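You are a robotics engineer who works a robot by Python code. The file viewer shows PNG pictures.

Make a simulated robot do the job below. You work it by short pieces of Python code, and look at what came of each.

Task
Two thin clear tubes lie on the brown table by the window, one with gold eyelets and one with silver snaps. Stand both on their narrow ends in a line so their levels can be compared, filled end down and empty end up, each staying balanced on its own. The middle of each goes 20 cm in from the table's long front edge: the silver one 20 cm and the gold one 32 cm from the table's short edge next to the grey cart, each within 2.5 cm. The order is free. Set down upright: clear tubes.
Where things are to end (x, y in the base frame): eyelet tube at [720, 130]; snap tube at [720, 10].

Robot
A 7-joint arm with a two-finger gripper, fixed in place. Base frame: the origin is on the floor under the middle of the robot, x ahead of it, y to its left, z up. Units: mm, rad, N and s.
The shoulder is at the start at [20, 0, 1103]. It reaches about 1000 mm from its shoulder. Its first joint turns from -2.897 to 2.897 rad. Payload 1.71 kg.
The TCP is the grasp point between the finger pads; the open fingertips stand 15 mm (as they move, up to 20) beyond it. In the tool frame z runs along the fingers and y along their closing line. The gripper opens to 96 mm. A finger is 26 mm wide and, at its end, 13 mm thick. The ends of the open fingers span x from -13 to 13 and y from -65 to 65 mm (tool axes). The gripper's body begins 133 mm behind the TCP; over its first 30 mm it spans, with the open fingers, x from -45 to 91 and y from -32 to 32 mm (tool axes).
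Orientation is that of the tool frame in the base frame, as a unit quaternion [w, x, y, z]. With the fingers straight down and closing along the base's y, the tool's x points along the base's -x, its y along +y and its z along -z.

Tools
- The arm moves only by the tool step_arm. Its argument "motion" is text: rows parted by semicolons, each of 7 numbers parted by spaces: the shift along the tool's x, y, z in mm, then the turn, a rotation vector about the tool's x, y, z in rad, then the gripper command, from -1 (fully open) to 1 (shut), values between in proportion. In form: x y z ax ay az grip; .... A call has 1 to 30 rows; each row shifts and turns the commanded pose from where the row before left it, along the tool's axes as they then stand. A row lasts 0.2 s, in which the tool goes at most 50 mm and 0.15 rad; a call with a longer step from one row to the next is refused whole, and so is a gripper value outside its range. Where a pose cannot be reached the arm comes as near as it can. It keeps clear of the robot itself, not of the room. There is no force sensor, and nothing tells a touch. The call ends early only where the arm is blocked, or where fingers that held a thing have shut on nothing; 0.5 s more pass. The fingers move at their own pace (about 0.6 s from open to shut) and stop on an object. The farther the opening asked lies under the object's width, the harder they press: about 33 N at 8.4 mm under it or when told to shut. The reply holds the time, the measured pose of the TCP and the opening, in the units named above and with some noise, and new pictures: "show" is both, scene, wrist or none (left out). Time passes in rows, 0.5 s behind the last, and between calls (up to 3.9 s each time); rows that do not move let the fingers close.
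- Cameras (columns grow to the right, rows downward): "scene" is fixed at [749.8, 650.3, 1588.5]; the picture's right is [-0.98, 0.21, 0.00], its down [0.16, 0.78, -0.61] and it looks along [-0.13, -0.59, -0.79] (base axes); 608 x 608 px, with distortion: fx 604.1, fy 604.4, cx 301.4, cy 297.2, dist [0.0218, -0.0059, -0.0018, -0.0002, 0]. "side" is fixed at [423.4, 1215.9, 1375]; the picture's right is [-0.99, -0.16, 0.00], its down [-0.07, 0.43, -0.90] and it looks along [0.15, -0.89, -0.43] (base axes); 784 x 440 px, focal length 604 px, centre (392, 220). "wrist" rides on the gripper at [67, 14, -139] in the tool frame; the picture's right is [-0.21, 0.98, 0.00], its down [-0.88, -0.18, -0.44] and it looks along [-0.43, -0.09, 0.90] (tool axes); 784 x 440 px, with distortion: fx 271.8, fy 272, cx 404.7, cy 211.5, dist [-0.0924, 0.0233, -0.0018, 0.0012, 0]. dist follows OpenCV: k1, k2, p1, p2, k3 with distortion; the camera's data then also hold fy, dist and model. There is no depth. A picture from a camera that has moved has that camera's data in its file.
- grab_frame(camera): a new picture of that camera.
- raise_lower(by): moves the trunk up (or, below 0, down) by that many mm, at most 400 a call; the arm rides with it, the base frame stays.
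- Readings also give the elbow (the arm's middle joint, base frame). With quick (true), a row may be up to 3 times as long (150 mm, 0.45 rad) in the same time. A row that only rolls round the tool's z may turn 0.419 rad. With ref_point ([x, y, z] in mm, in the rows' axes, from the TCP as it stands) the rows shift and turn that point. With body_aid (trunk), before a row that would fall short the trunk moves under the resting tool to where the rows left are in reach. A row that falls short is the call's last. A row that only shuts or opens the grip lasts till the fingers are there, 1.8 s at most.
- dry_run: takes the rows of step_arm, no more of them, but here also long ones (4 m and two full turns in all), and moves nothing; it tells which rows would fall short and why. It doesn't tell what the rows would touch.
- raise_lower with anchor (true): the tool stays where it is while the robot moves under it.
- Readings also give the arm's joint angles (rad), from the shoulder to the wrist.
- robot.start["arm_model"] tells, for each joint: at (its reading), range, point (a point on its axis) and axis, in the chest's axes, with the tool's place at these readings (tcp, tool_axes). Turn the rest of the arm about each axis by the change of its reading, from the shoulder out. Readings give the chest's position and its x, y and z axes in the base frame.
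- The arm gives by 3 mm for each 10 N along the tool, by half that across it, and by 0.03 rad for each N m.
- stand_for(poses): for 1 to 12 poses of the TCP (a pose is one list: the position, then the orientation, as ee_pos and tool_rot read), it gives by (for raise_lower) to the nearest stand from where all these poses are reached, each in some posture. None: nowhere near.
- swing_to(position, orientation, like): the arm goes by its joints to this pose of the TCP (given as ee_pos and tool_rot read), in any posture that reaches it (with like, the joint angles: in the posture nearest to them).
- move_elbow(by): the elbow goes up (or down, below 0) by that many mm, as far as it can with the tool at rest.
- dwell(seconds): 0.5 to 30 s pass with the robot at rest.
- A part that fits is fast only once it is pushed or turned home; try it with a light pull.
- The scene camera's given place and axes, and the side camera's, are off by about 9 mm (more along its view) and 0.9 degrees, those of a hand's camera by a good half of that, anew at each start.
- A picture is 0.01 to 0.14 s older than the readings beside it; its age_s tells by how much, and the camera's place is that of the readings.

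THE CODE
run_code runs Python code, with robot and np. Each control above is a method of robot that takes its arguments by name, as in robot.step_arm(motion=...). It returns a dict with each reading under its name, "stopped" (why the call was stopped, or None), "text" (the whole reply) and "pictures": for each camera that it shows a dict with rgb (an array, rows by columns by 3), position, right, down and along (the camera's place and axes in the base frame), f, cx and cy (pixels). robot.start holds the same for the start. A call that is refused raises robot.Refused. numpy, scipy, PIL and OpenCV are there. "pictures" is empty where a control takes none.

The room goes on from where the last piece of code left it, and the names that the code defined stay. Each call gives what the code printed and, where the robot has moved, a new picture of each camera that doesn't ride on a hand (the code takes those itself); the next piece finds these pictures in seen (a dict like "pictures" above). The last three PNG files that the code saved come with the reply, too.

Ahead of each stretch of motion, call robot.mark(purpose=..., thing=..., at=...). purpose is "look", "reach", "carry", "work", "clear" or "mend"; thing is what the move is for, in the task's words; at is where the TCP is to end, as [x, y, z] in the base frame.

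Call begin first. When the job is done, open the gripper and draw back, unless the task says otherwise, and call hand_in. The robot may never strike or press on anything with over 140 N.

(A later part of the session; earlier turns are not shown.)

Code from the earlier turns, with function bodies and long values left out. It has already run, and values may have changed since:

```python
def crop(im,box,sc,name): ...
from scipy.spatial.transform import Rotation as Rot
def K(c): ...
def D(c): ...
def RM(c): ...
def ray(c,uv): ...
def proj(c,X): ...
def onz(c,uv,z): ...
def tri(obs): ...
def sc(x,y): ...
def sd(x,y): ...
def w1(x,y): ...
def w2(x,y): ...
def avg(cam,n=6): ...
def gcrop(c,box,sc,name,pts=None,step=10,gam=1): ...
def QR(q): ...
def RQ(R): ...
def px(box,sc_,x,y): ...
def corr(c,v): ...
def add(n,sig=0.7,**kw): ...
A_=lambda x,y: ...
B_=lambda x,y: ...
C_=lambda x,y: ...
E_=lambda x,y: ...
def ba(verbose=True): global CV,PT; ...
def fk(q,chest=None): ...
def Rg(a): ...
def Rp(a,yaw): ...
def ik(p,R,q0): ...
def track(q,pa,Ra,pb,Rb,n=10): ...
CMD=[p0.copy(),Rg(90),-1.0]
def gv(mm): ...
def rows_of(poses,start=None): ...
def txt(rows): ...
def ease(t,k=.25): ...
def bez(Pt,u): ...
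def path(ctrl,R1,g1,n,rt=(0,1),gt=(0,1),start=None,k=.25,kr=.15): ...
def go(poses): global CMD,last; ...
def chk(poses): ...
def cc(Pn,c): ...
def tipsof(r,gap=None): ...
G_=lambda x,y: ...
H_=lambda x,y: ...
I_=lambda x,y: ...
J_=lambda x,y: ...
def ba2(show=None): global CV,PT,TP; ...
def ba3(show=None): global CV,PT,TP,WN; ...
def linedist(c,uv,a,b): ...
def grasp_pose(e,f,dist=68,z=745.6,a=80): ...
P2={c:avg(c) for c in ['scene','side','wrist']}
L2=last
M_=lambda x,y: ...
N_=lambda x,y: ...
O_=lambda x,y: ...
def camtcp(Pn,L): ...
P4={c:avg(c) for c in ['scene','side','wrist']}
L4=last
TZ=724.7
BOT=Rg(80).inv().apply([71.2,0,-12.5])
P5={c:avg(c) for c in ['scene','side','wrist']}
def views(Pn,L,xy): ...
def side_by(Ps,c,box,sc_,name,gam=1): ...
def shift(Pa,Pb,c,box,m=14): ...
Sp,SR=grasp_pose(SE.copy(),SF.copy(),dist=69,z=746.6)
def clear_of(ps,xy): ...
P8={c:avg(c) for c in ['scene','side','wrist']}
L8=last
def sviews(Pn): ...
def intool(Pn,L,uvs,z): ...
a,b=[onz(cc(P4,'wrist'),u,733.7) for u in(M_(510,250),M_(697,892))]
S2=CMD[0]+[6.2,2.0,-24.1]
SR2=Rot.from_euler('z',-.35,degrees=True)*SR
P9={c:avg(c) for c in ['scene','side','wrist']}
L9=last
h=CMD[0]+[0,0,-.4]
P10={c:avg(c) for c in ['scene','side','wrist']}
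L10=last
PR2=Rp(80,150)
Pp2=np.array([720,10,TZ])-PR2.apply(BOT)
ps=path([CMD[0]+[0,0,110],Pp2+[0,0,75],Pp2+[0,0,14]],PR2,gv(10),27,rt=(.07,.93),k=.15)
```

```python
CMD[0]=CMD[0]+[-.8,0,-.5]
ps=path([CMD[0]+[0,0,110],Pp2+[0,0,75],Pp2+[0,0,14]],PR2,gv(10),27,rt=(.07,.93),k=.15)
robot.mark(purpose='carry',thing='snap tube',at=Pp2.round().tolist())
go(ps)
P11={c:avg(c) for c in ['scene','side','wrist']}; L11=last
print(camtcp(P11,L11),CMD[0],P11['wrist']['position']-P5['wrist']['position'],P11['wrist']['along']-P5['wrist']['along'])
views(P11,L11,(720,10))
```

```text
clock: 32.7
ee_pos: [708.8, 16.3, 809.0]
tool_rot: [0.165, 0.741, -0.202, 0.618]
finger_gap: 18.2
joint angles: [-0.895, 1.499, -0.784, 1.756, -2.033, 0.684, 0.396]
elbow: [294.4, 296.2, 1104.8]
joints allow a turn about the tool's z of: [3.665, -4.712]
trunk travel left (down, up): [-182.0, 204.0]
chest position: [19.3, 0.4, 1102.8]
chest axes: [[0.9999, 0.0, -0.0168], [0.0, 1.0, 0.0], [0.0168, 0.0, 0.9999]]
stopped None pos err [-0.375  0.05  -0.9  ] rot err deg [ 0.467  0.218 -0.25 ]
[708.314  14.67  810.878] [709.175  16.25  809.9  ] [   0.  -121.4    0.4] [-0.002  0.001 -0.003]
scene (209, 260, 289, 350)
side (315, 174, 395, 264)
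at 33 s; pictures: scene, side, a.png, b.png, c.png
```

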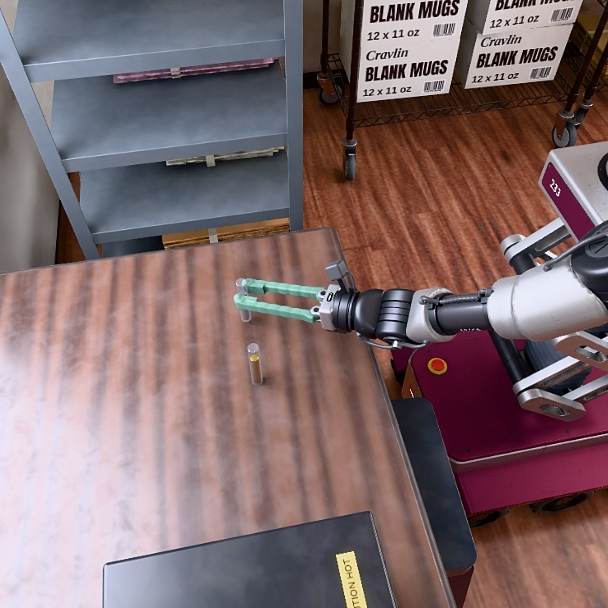

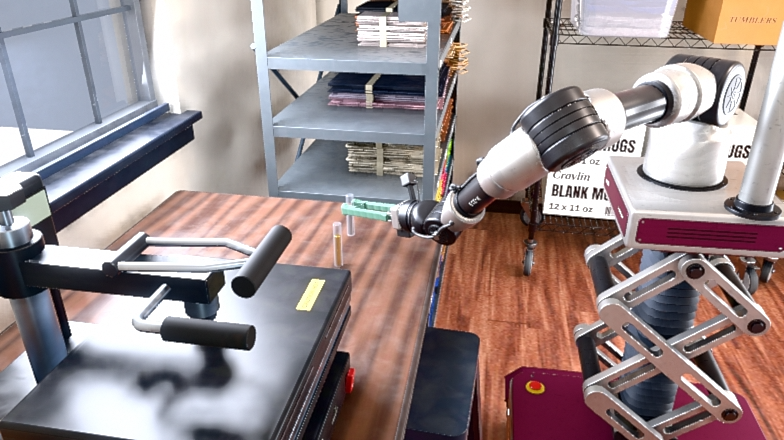

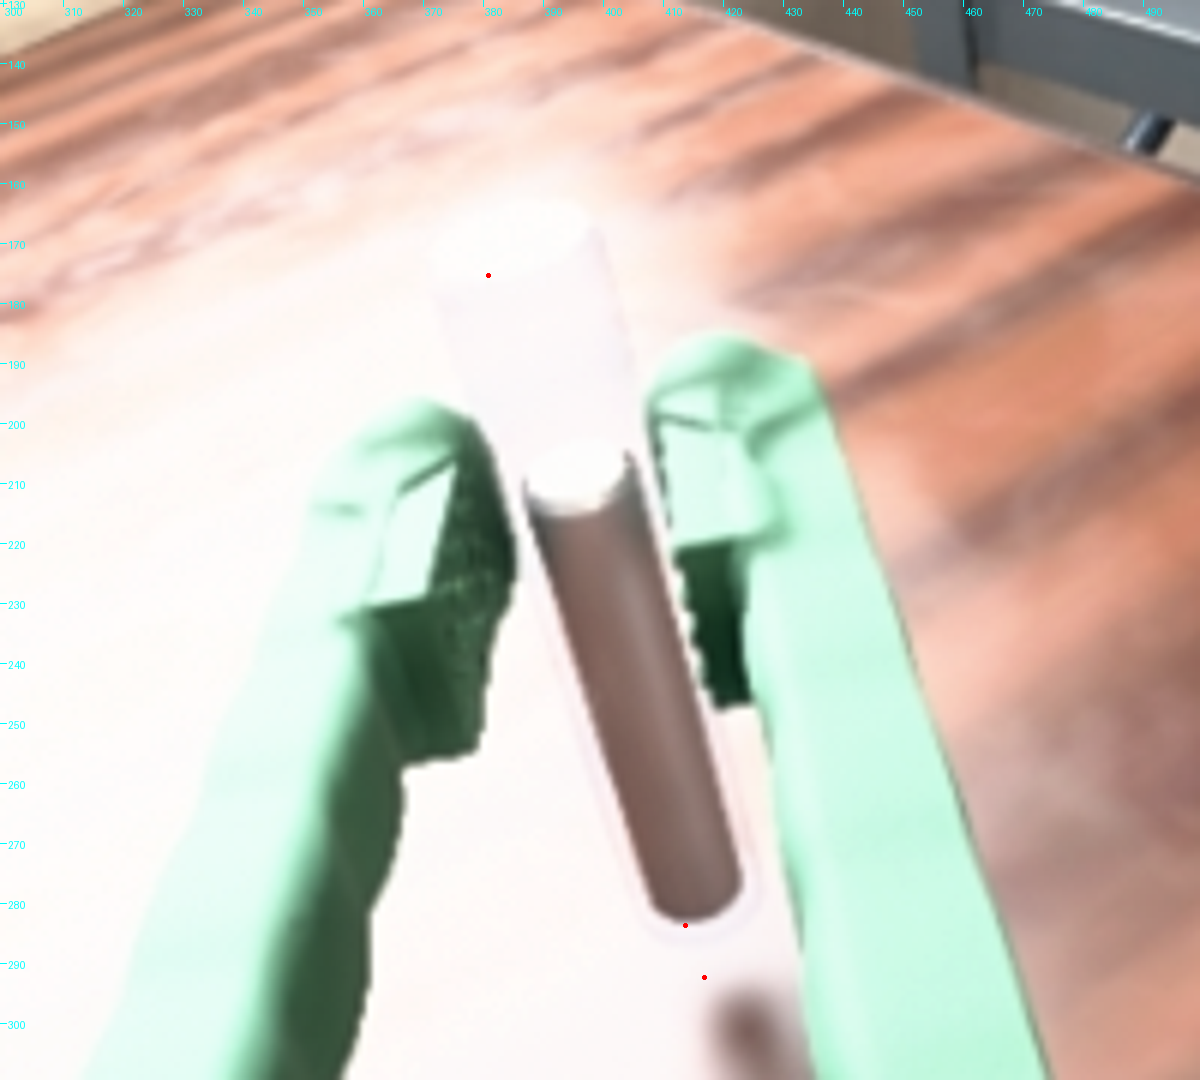

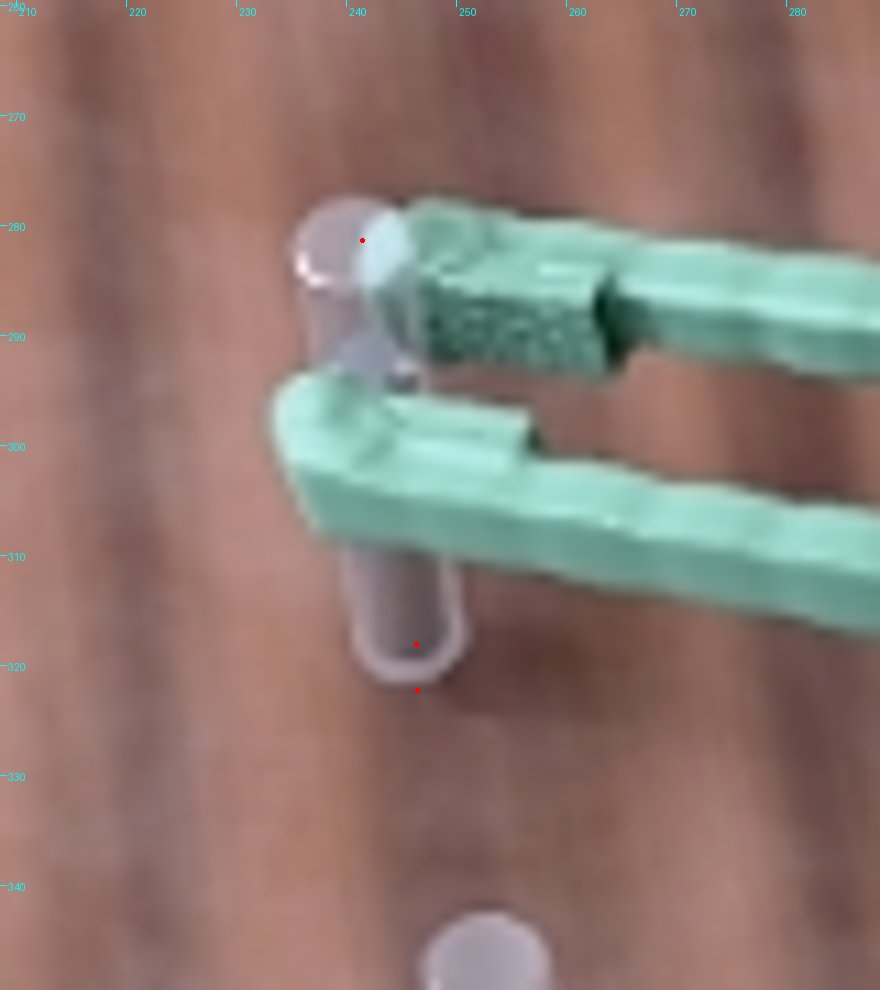

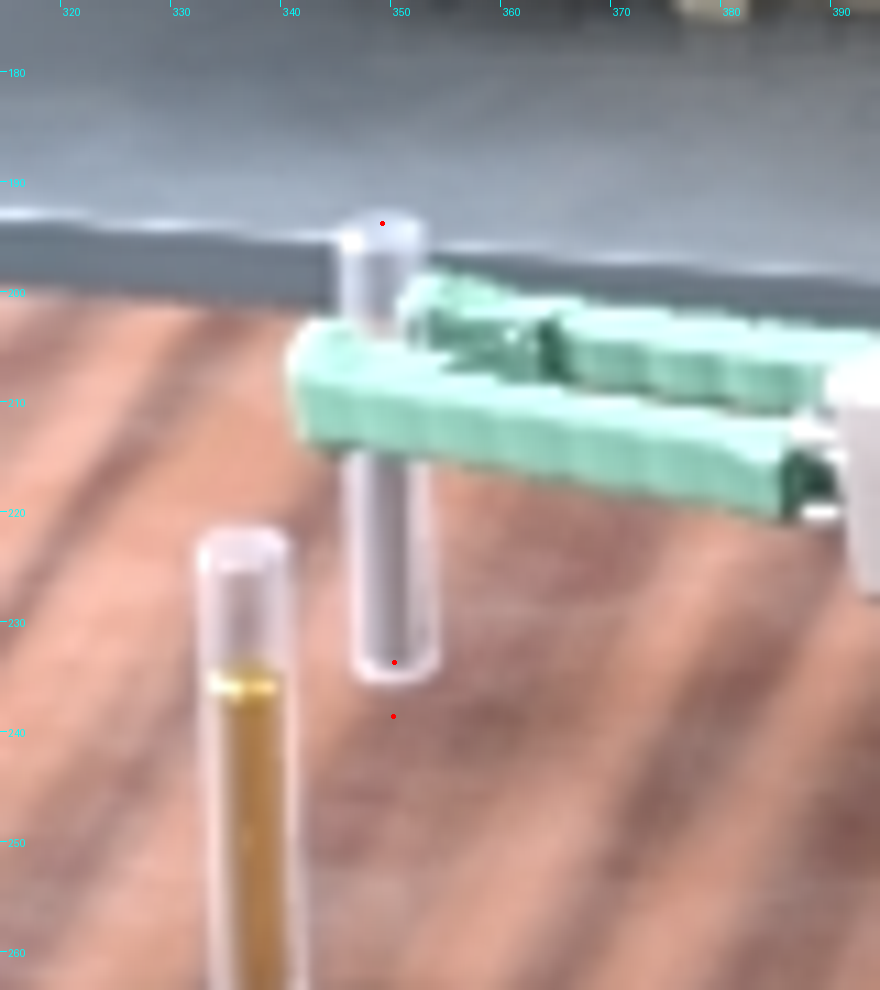

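```python
go(path([CMD[0]+[0,0,-13.8]],PR2,gv(10),6,k=.45))
P12={c:avg(c) for c in ['scene','side','wrist']}; L12=last
print(camtcp(P12,L12),CMD[0], P12['wrist']['position']-P11['wrist']['position'],P12['wrist']['along']-P11['wrist']['along'])
views(P12,L12,(720,10))
for c,box in [('side',(339,200,368,218)),('scene',(231,276,270,314))]:
    print(c,shift(P11,P12,c,box),np.diff(proj(cc(P5,c),[Pp2+[0,0,14],Pp2+[0,0,.2]]),axis=0))
```

```text
clock: 33.9
ee_pos: [708.3, 16.8, 796.9]
tool_rot: [0.164, 0.74, -0.202, 0.62]
finger_gap: 18.2
joint angles: [-0.892, 1.525, -0.775, 1.731, -2.009, 0.693, 0.387]
elbow: [294.7, 297.9, 1095.8]
joints allow a turn about the tool's z of: [3.665, -4.712]
trunk travel left (down, up): [-182.0, 204.0]
chest position: [18.8, 0.5, 1102.9]
chest axes: [[0.9999, 0.0, -0.0162], [0.0, 1.0, -0.0001], [0.0162, 0.0001, 0.9999]]
stopped None pos err [-0.875  0.55   0.8  ] rot err deg [ 0.487 -0.046 -0.164]
[708.507  15.474 798.393] [709.175  16.25  796.1  ] [ -0.3   0.6 -13. ] [ 0.001 -0.001  0.002]
scene (209, 260, 289, 350)
side (315, 174, 395, 264)
side (array([0. , 5.5]), 0.941) [[0.126 5.562]]
scene (array([0.8, 5. ]), 0.999) [[0.577 5.127]]
at 34 s; pictures: scene, side, a.png, b.png, c.png
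```

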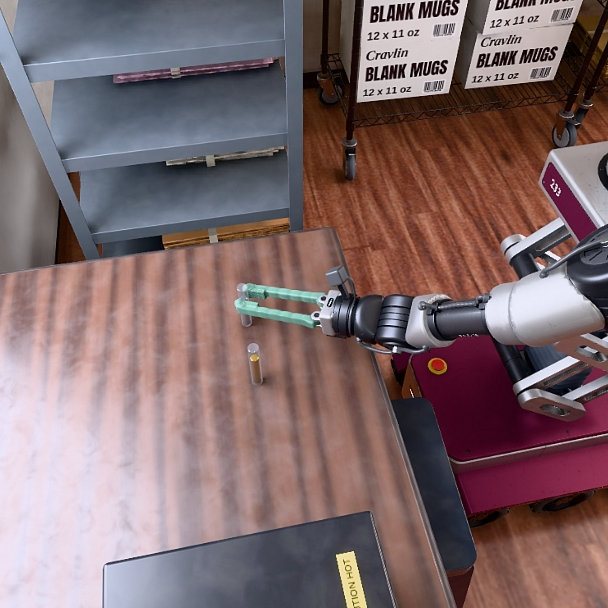

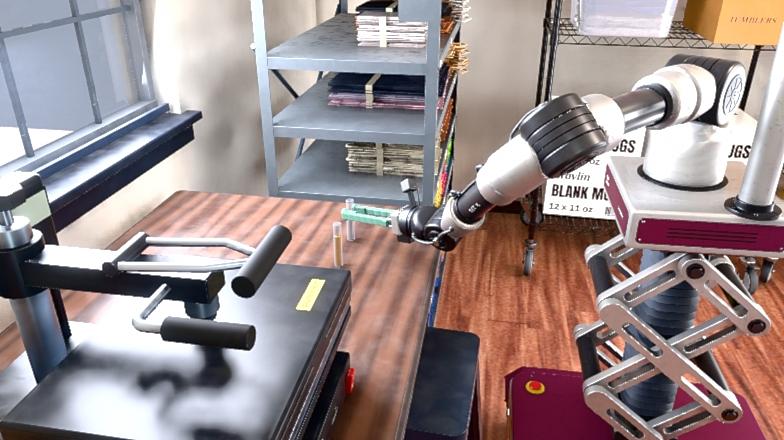

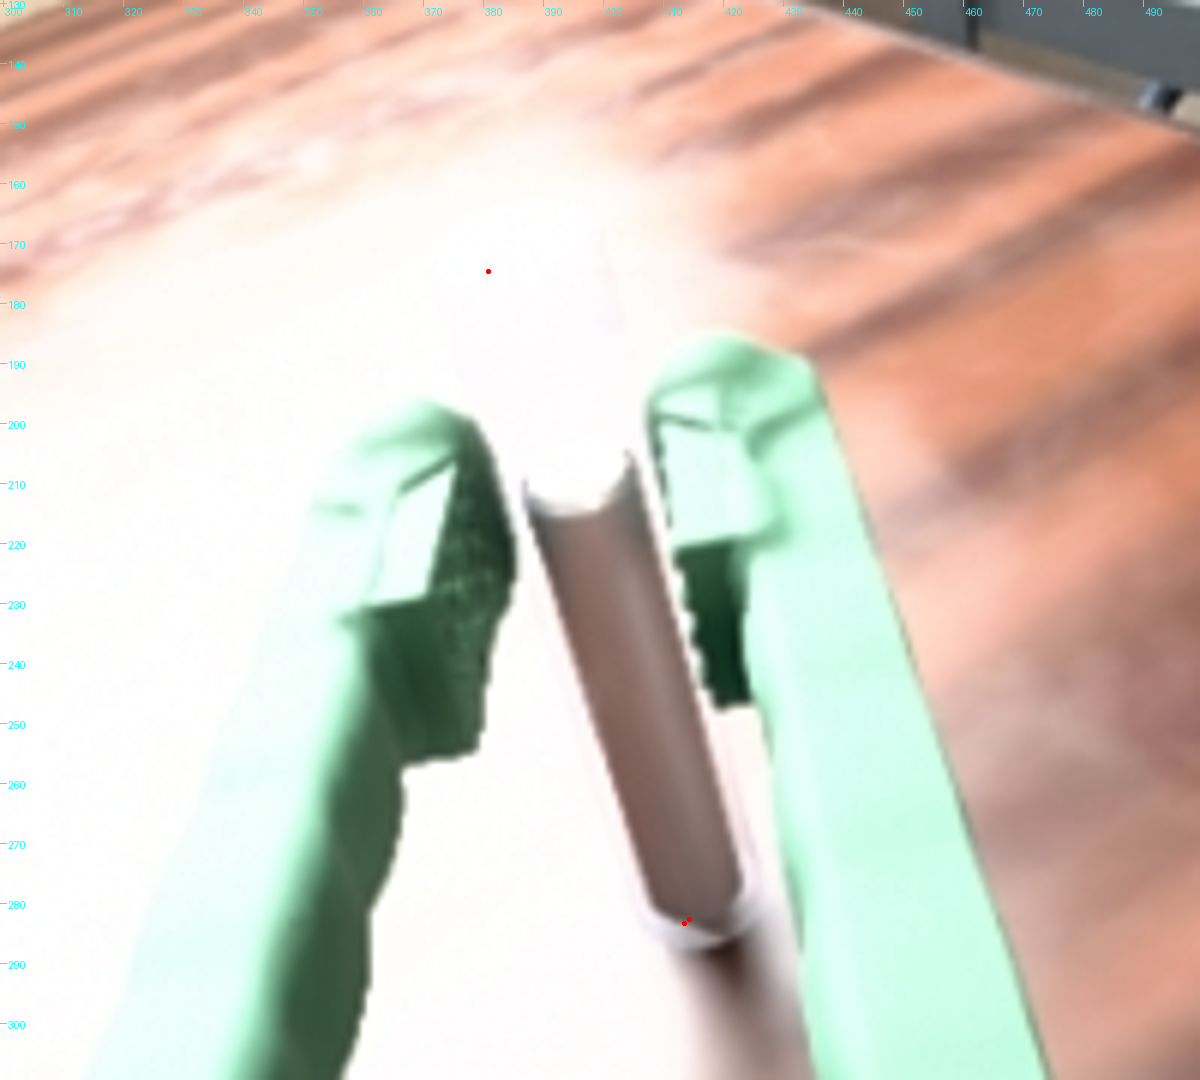

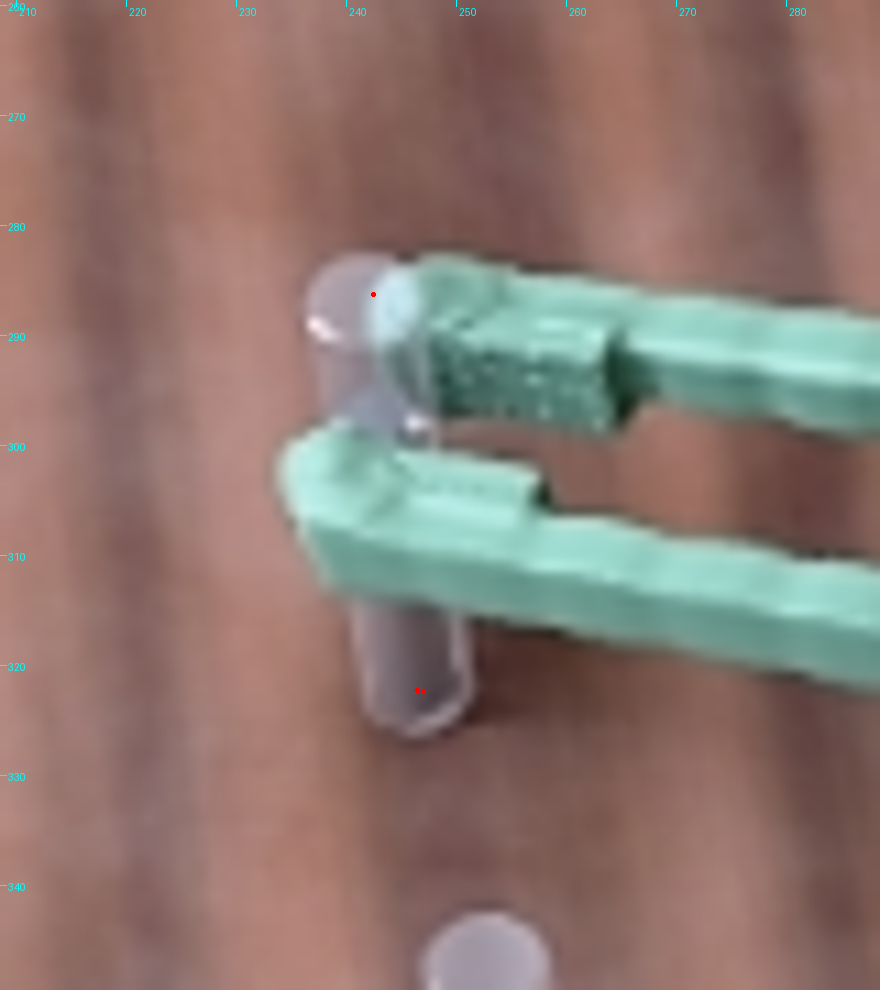

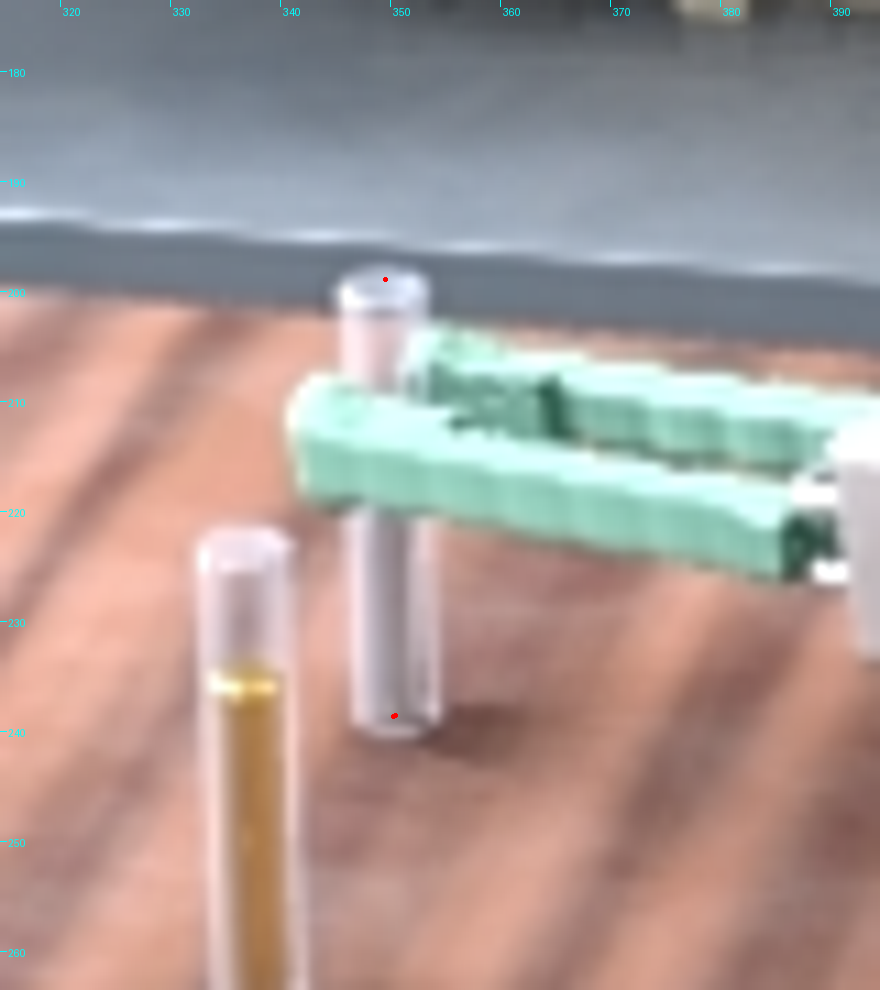

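```python
h=CMD[0].copy(); end=h+PR2.apply([0,0,-125])+[0,0,70]
robot.mark(purpose='clear',thing='snap tube',at=end.round().tolist())
go([(h,PR2,gv(g)) for g in (16,21,28,36,44)])
P13={c:avg(c) for c in ['scene','side','wrist']}; L13=last
views(P13,L13,(720,10))
ps=path([h+PR2.apply([3,0,-80]),end],PR2,-1,9,gt=(.5,1))
chk(ps); print(clear_of(ps,(720,130))); print(clear_of(ps,(720,10)))
```

```text
clock: 36.1
ee_pos: [709.3, 15.8, 794.4]
tool_rot: [0.165, 0.74, -0.202, 0.62]
finger_gap: 44.4
joint angles: [-0.888, 1.531, -0.773, 1.728, -2.011, 0.696, 0.391]
elbow: [294.8, 293.4, 1089.0]
joints allow a turn about the tool's z of: [3.665, -4.712]
trunk travel left (down, up): [-182.0, 204.0]
chest position: [19.2, 0.5, 1102.8]
chest axes: [[0.9999, 0.0, -0.0167], [0.0, 1.0, -0.0001], [0.0167, 0.0001, 0.9999]]
stopped None pos err [ 0.125 -0.45  -1.7  ] rot err deg [ 0.403 -0.023 -0.235]
scene (209, 260, 289, 350)
side (315, 174, 395, 264)
9 rows max 23.804593671739728 0.0
every row is in reach
[(58, 46, -24, 223), (58, 51, -17, 231), (58, 59, -6, 241), (58, 70, 4, 251), (59, 84, 13, 260), (65, 100, 21, 269), (77, 118, 29, 276), (88, 132, 33, 281), (92, 137, 35, 282)]
[(13, 46, -24, 223), (15, 51, -17, 231), (29, 59, -6, 241), (47, 70, 4, 251), (67, 84, 13, 260), (85, 100, 21, 269), (103, 118, 29, 276), (116, 132, 33, 281), (121, 137, 35, 282)]
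at 36 s; pictures: scene, side, a.png, b.png, c.png
```

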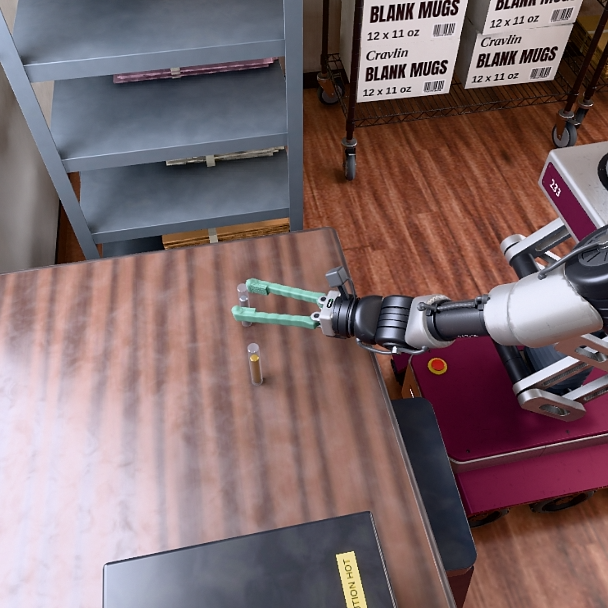

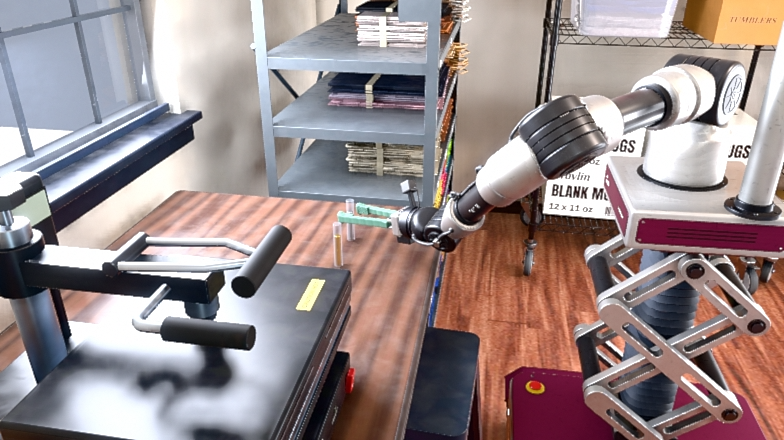

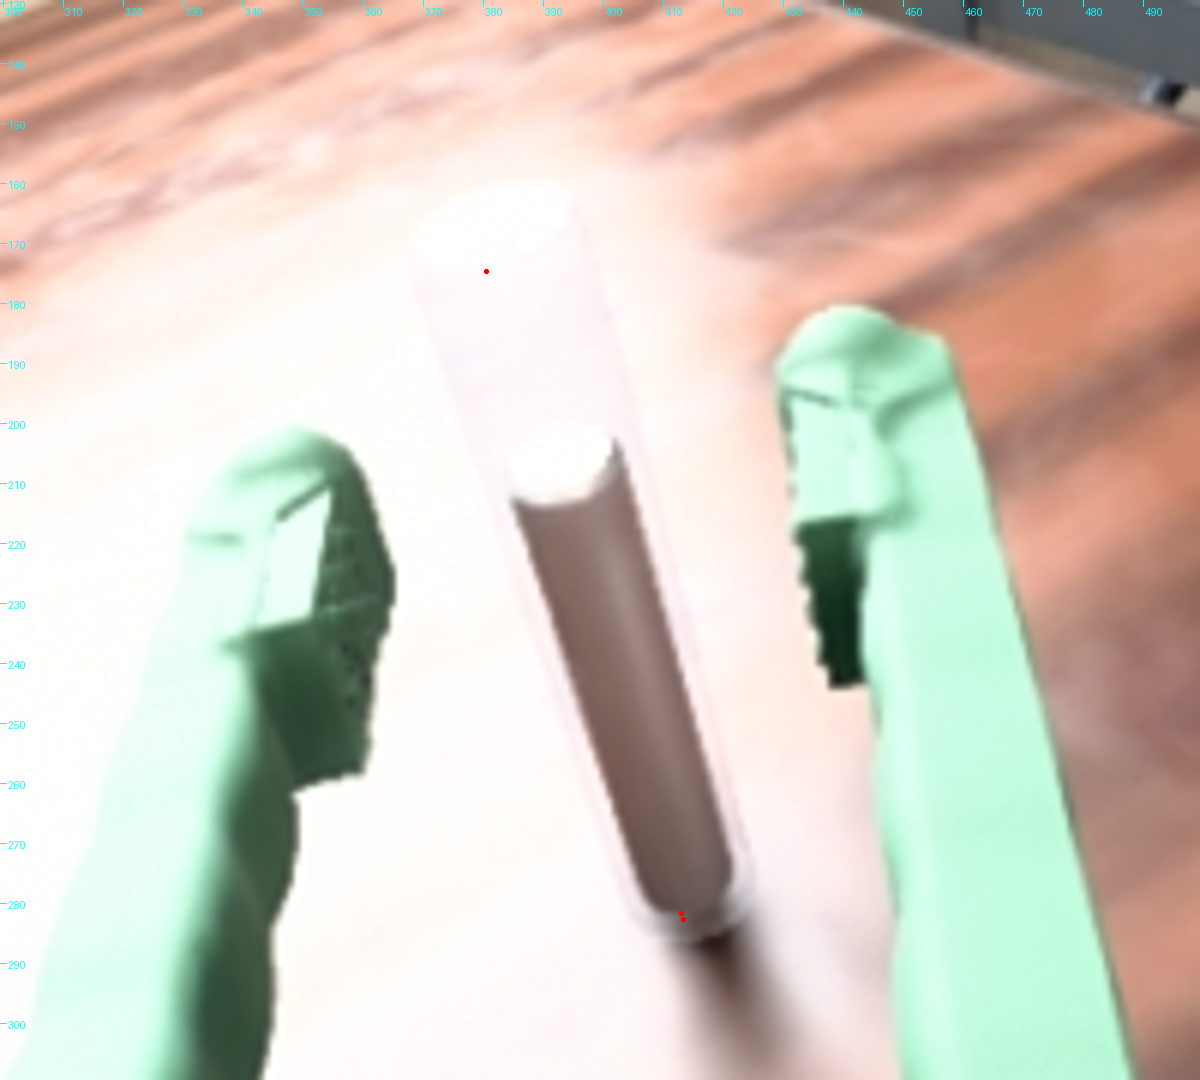

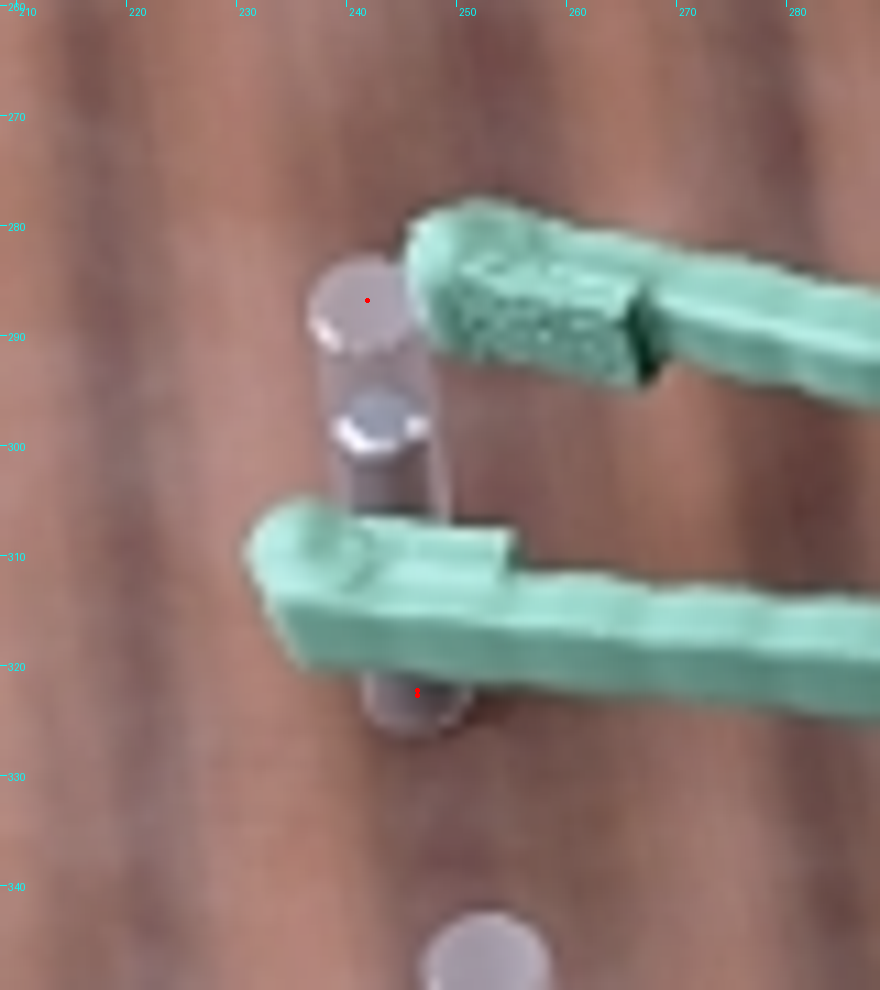

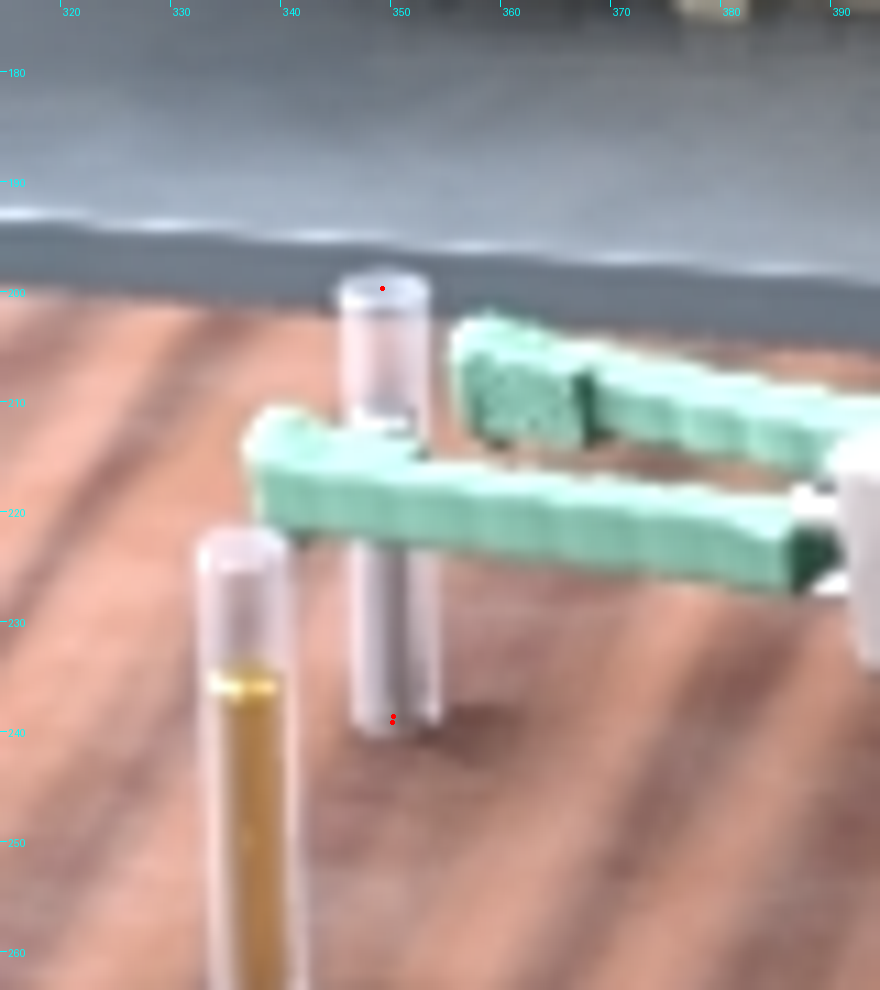

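```python
ps=path([h+PR2.apply([3,0,-80]),end],PR2,-1,9,gt=(.6,1))
go(ps)
P14={c:avg(c) for c in ['scene','side','wrist']}
tp=[[720,y,TZ+z] for y in(10,130) for z in(0,100)]
gcrop(P14['scene'],(210,270,300,400),8,'a.png',proj(cc(P14,'scene'),tp))
gcrop(P14['side'],(305,185,385,280),11,'b.png',proj(cc(P14,'side'),tp))
gcrop(P14['wrist'],(0,0,784,440),2,'c.png',proj(cc(P14,'wrist'),tp),step=50)
print('silver top',onz(cc(P14,'scene'),px((209,260),11,367,305),TZ+100),'gold top',onz(cc(P14,'scene'),px((220,319),11,366,320),TZ+100))
```

```text
clock: 38.3
ee_pos: [602.4, 77.0, 887.3]
tool_rot: [0.164, 0.741, -0.201, 0.619]
finger_gap: 95.8
joint angles: [-1.18, 1.281, -0.78, 2.114, -1.963, 0.719, 0.384]
elbow: [194.7, 354.2, 1192.0]
joints allow a turn about the tool's z of: [3.491, -4.538]
trunk travel left (down, up): [-182.0, 204.0]
chest position: [19.1, 0.5, 1102.3]
chest axes: [[0.9999, 0.0, -0.0166], [0.0, 1.0, -0.0001], [0.0166, 0.0001, 0.9999]]
stopped None pos err [-0.166 -0.8   -0.506] rot err deg [ 0.458  0.129 -0.075]
silver top [720.347  11.374 824.7  ] gold top [719.768 132.096 824.7  ]
at 38 s; pictures: scene, side, a.png, b.png, c.png
```

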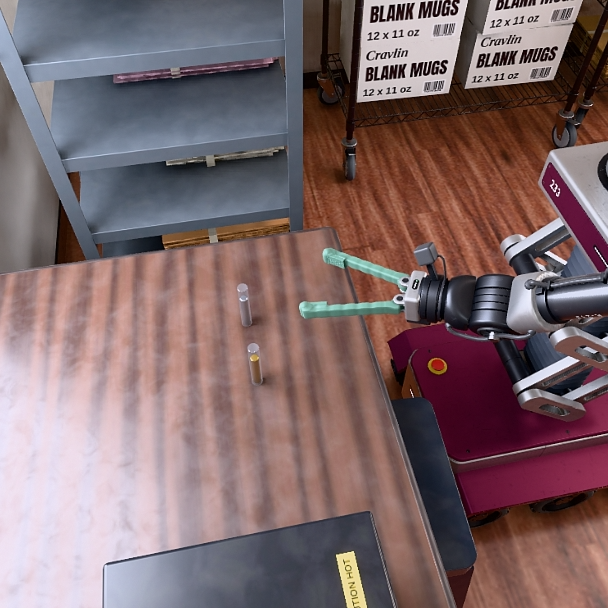

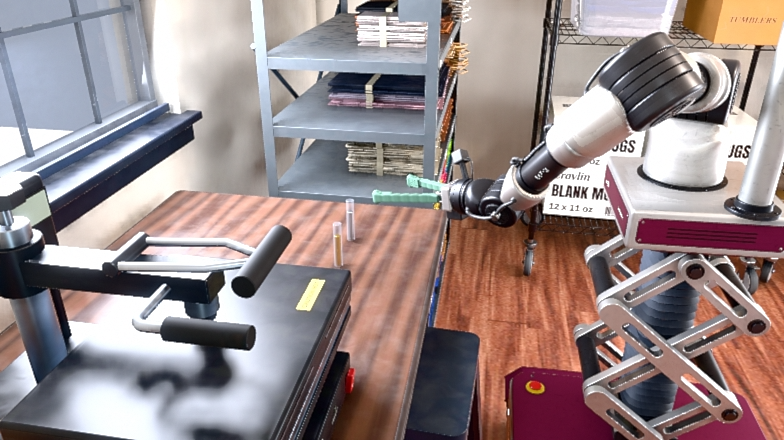

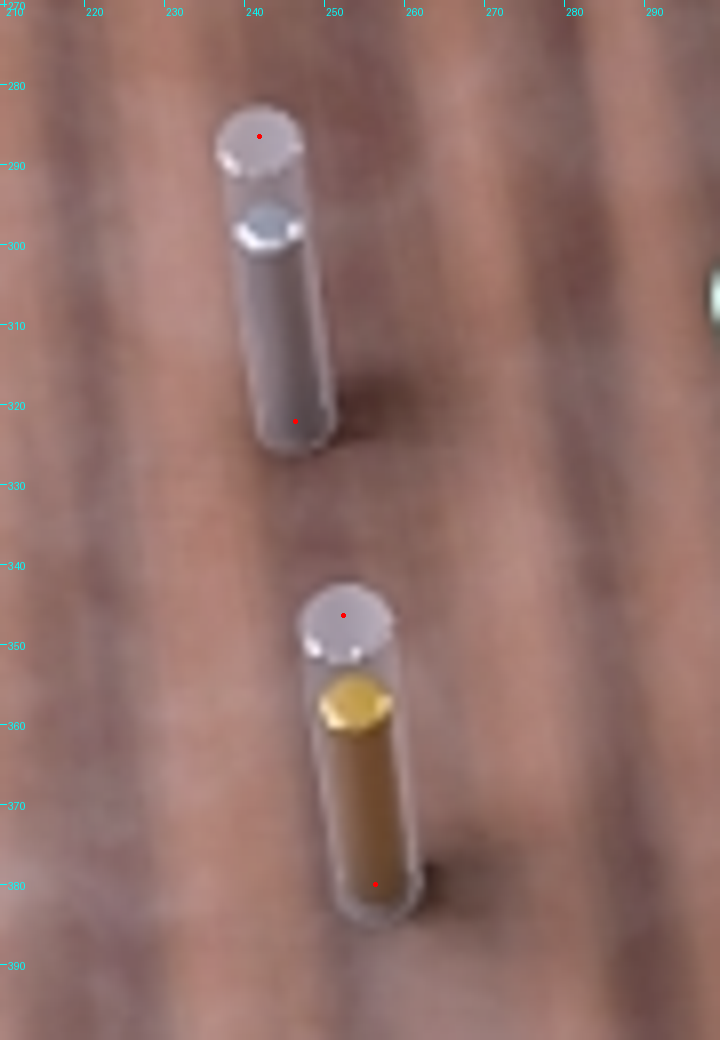

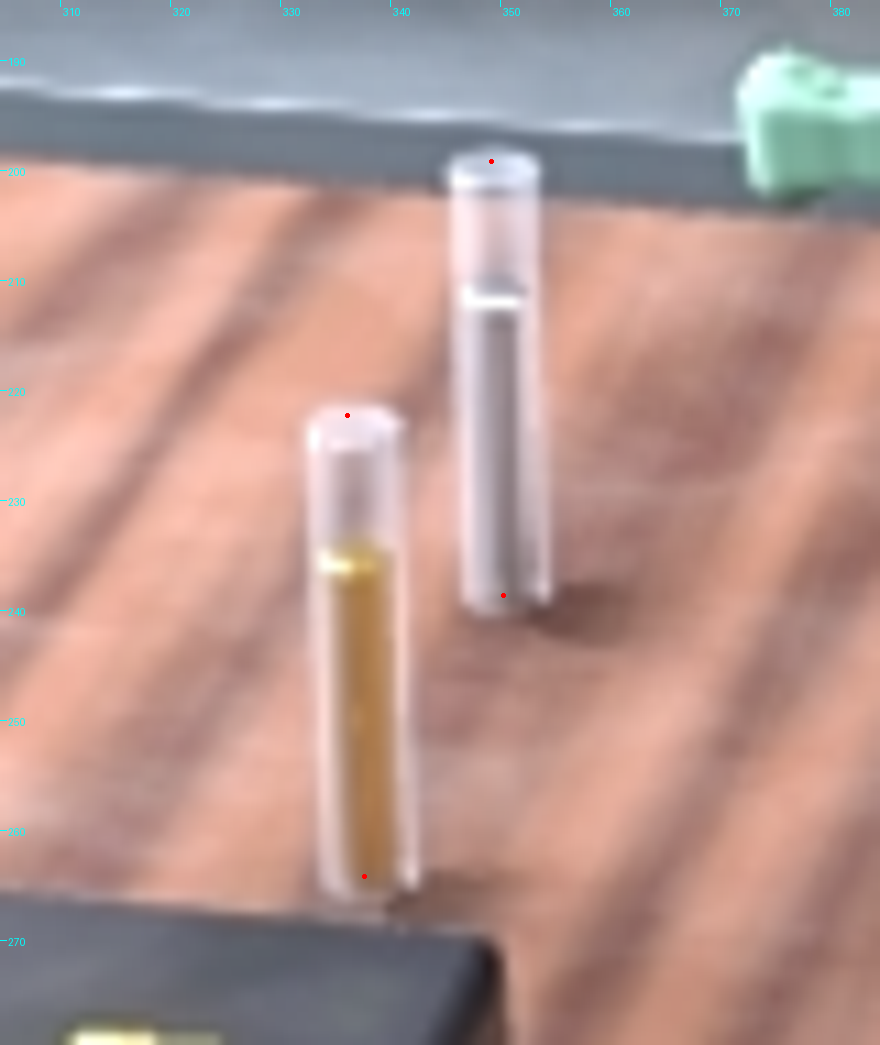

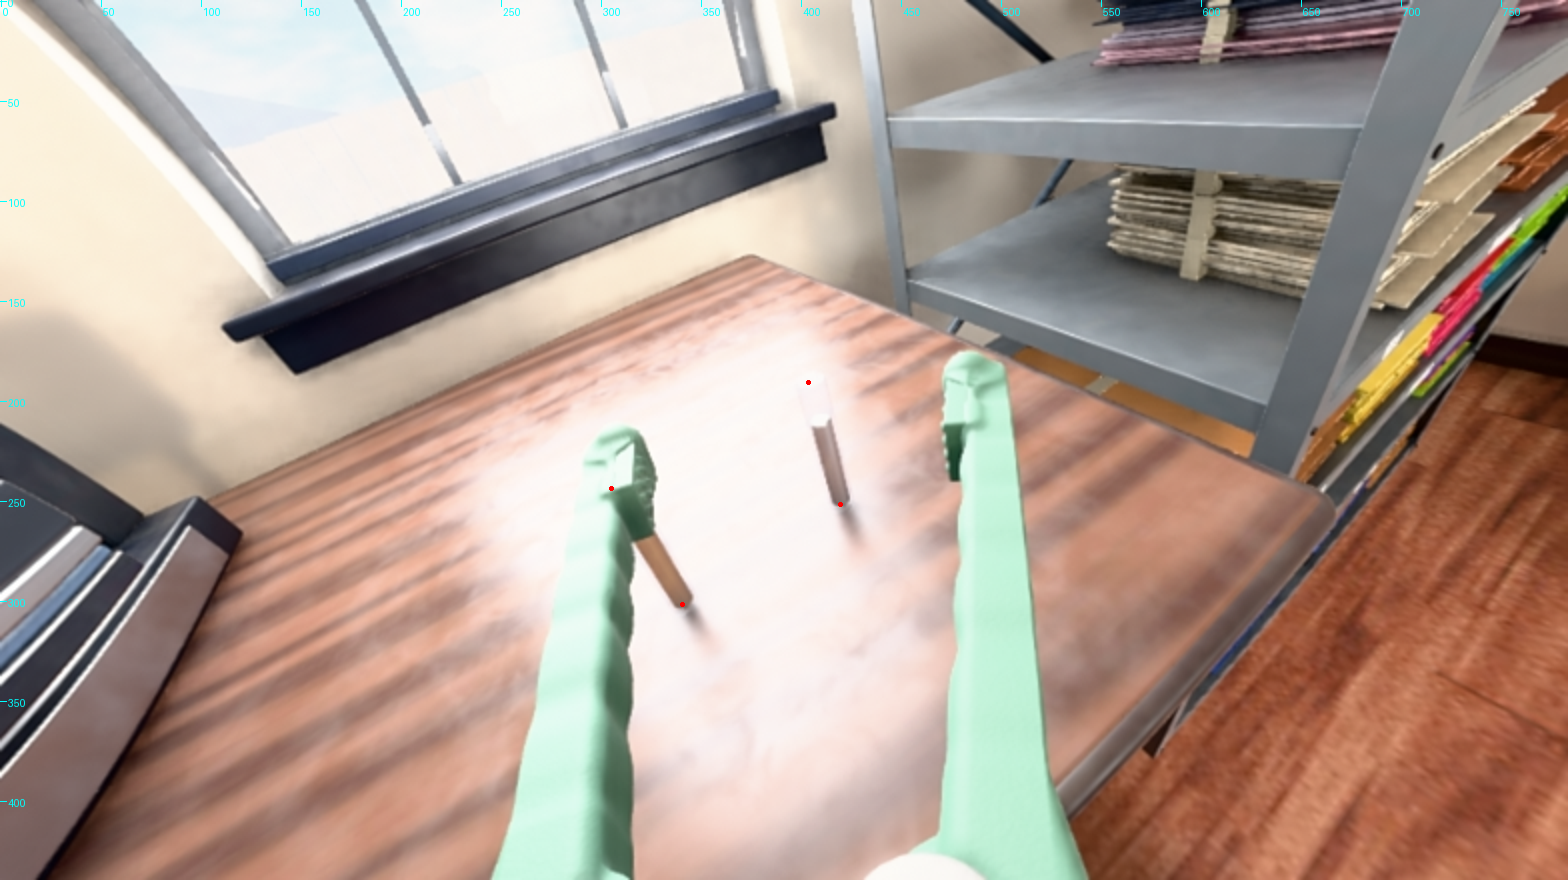

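Request:
hand_in()

```text
Handed in.
```

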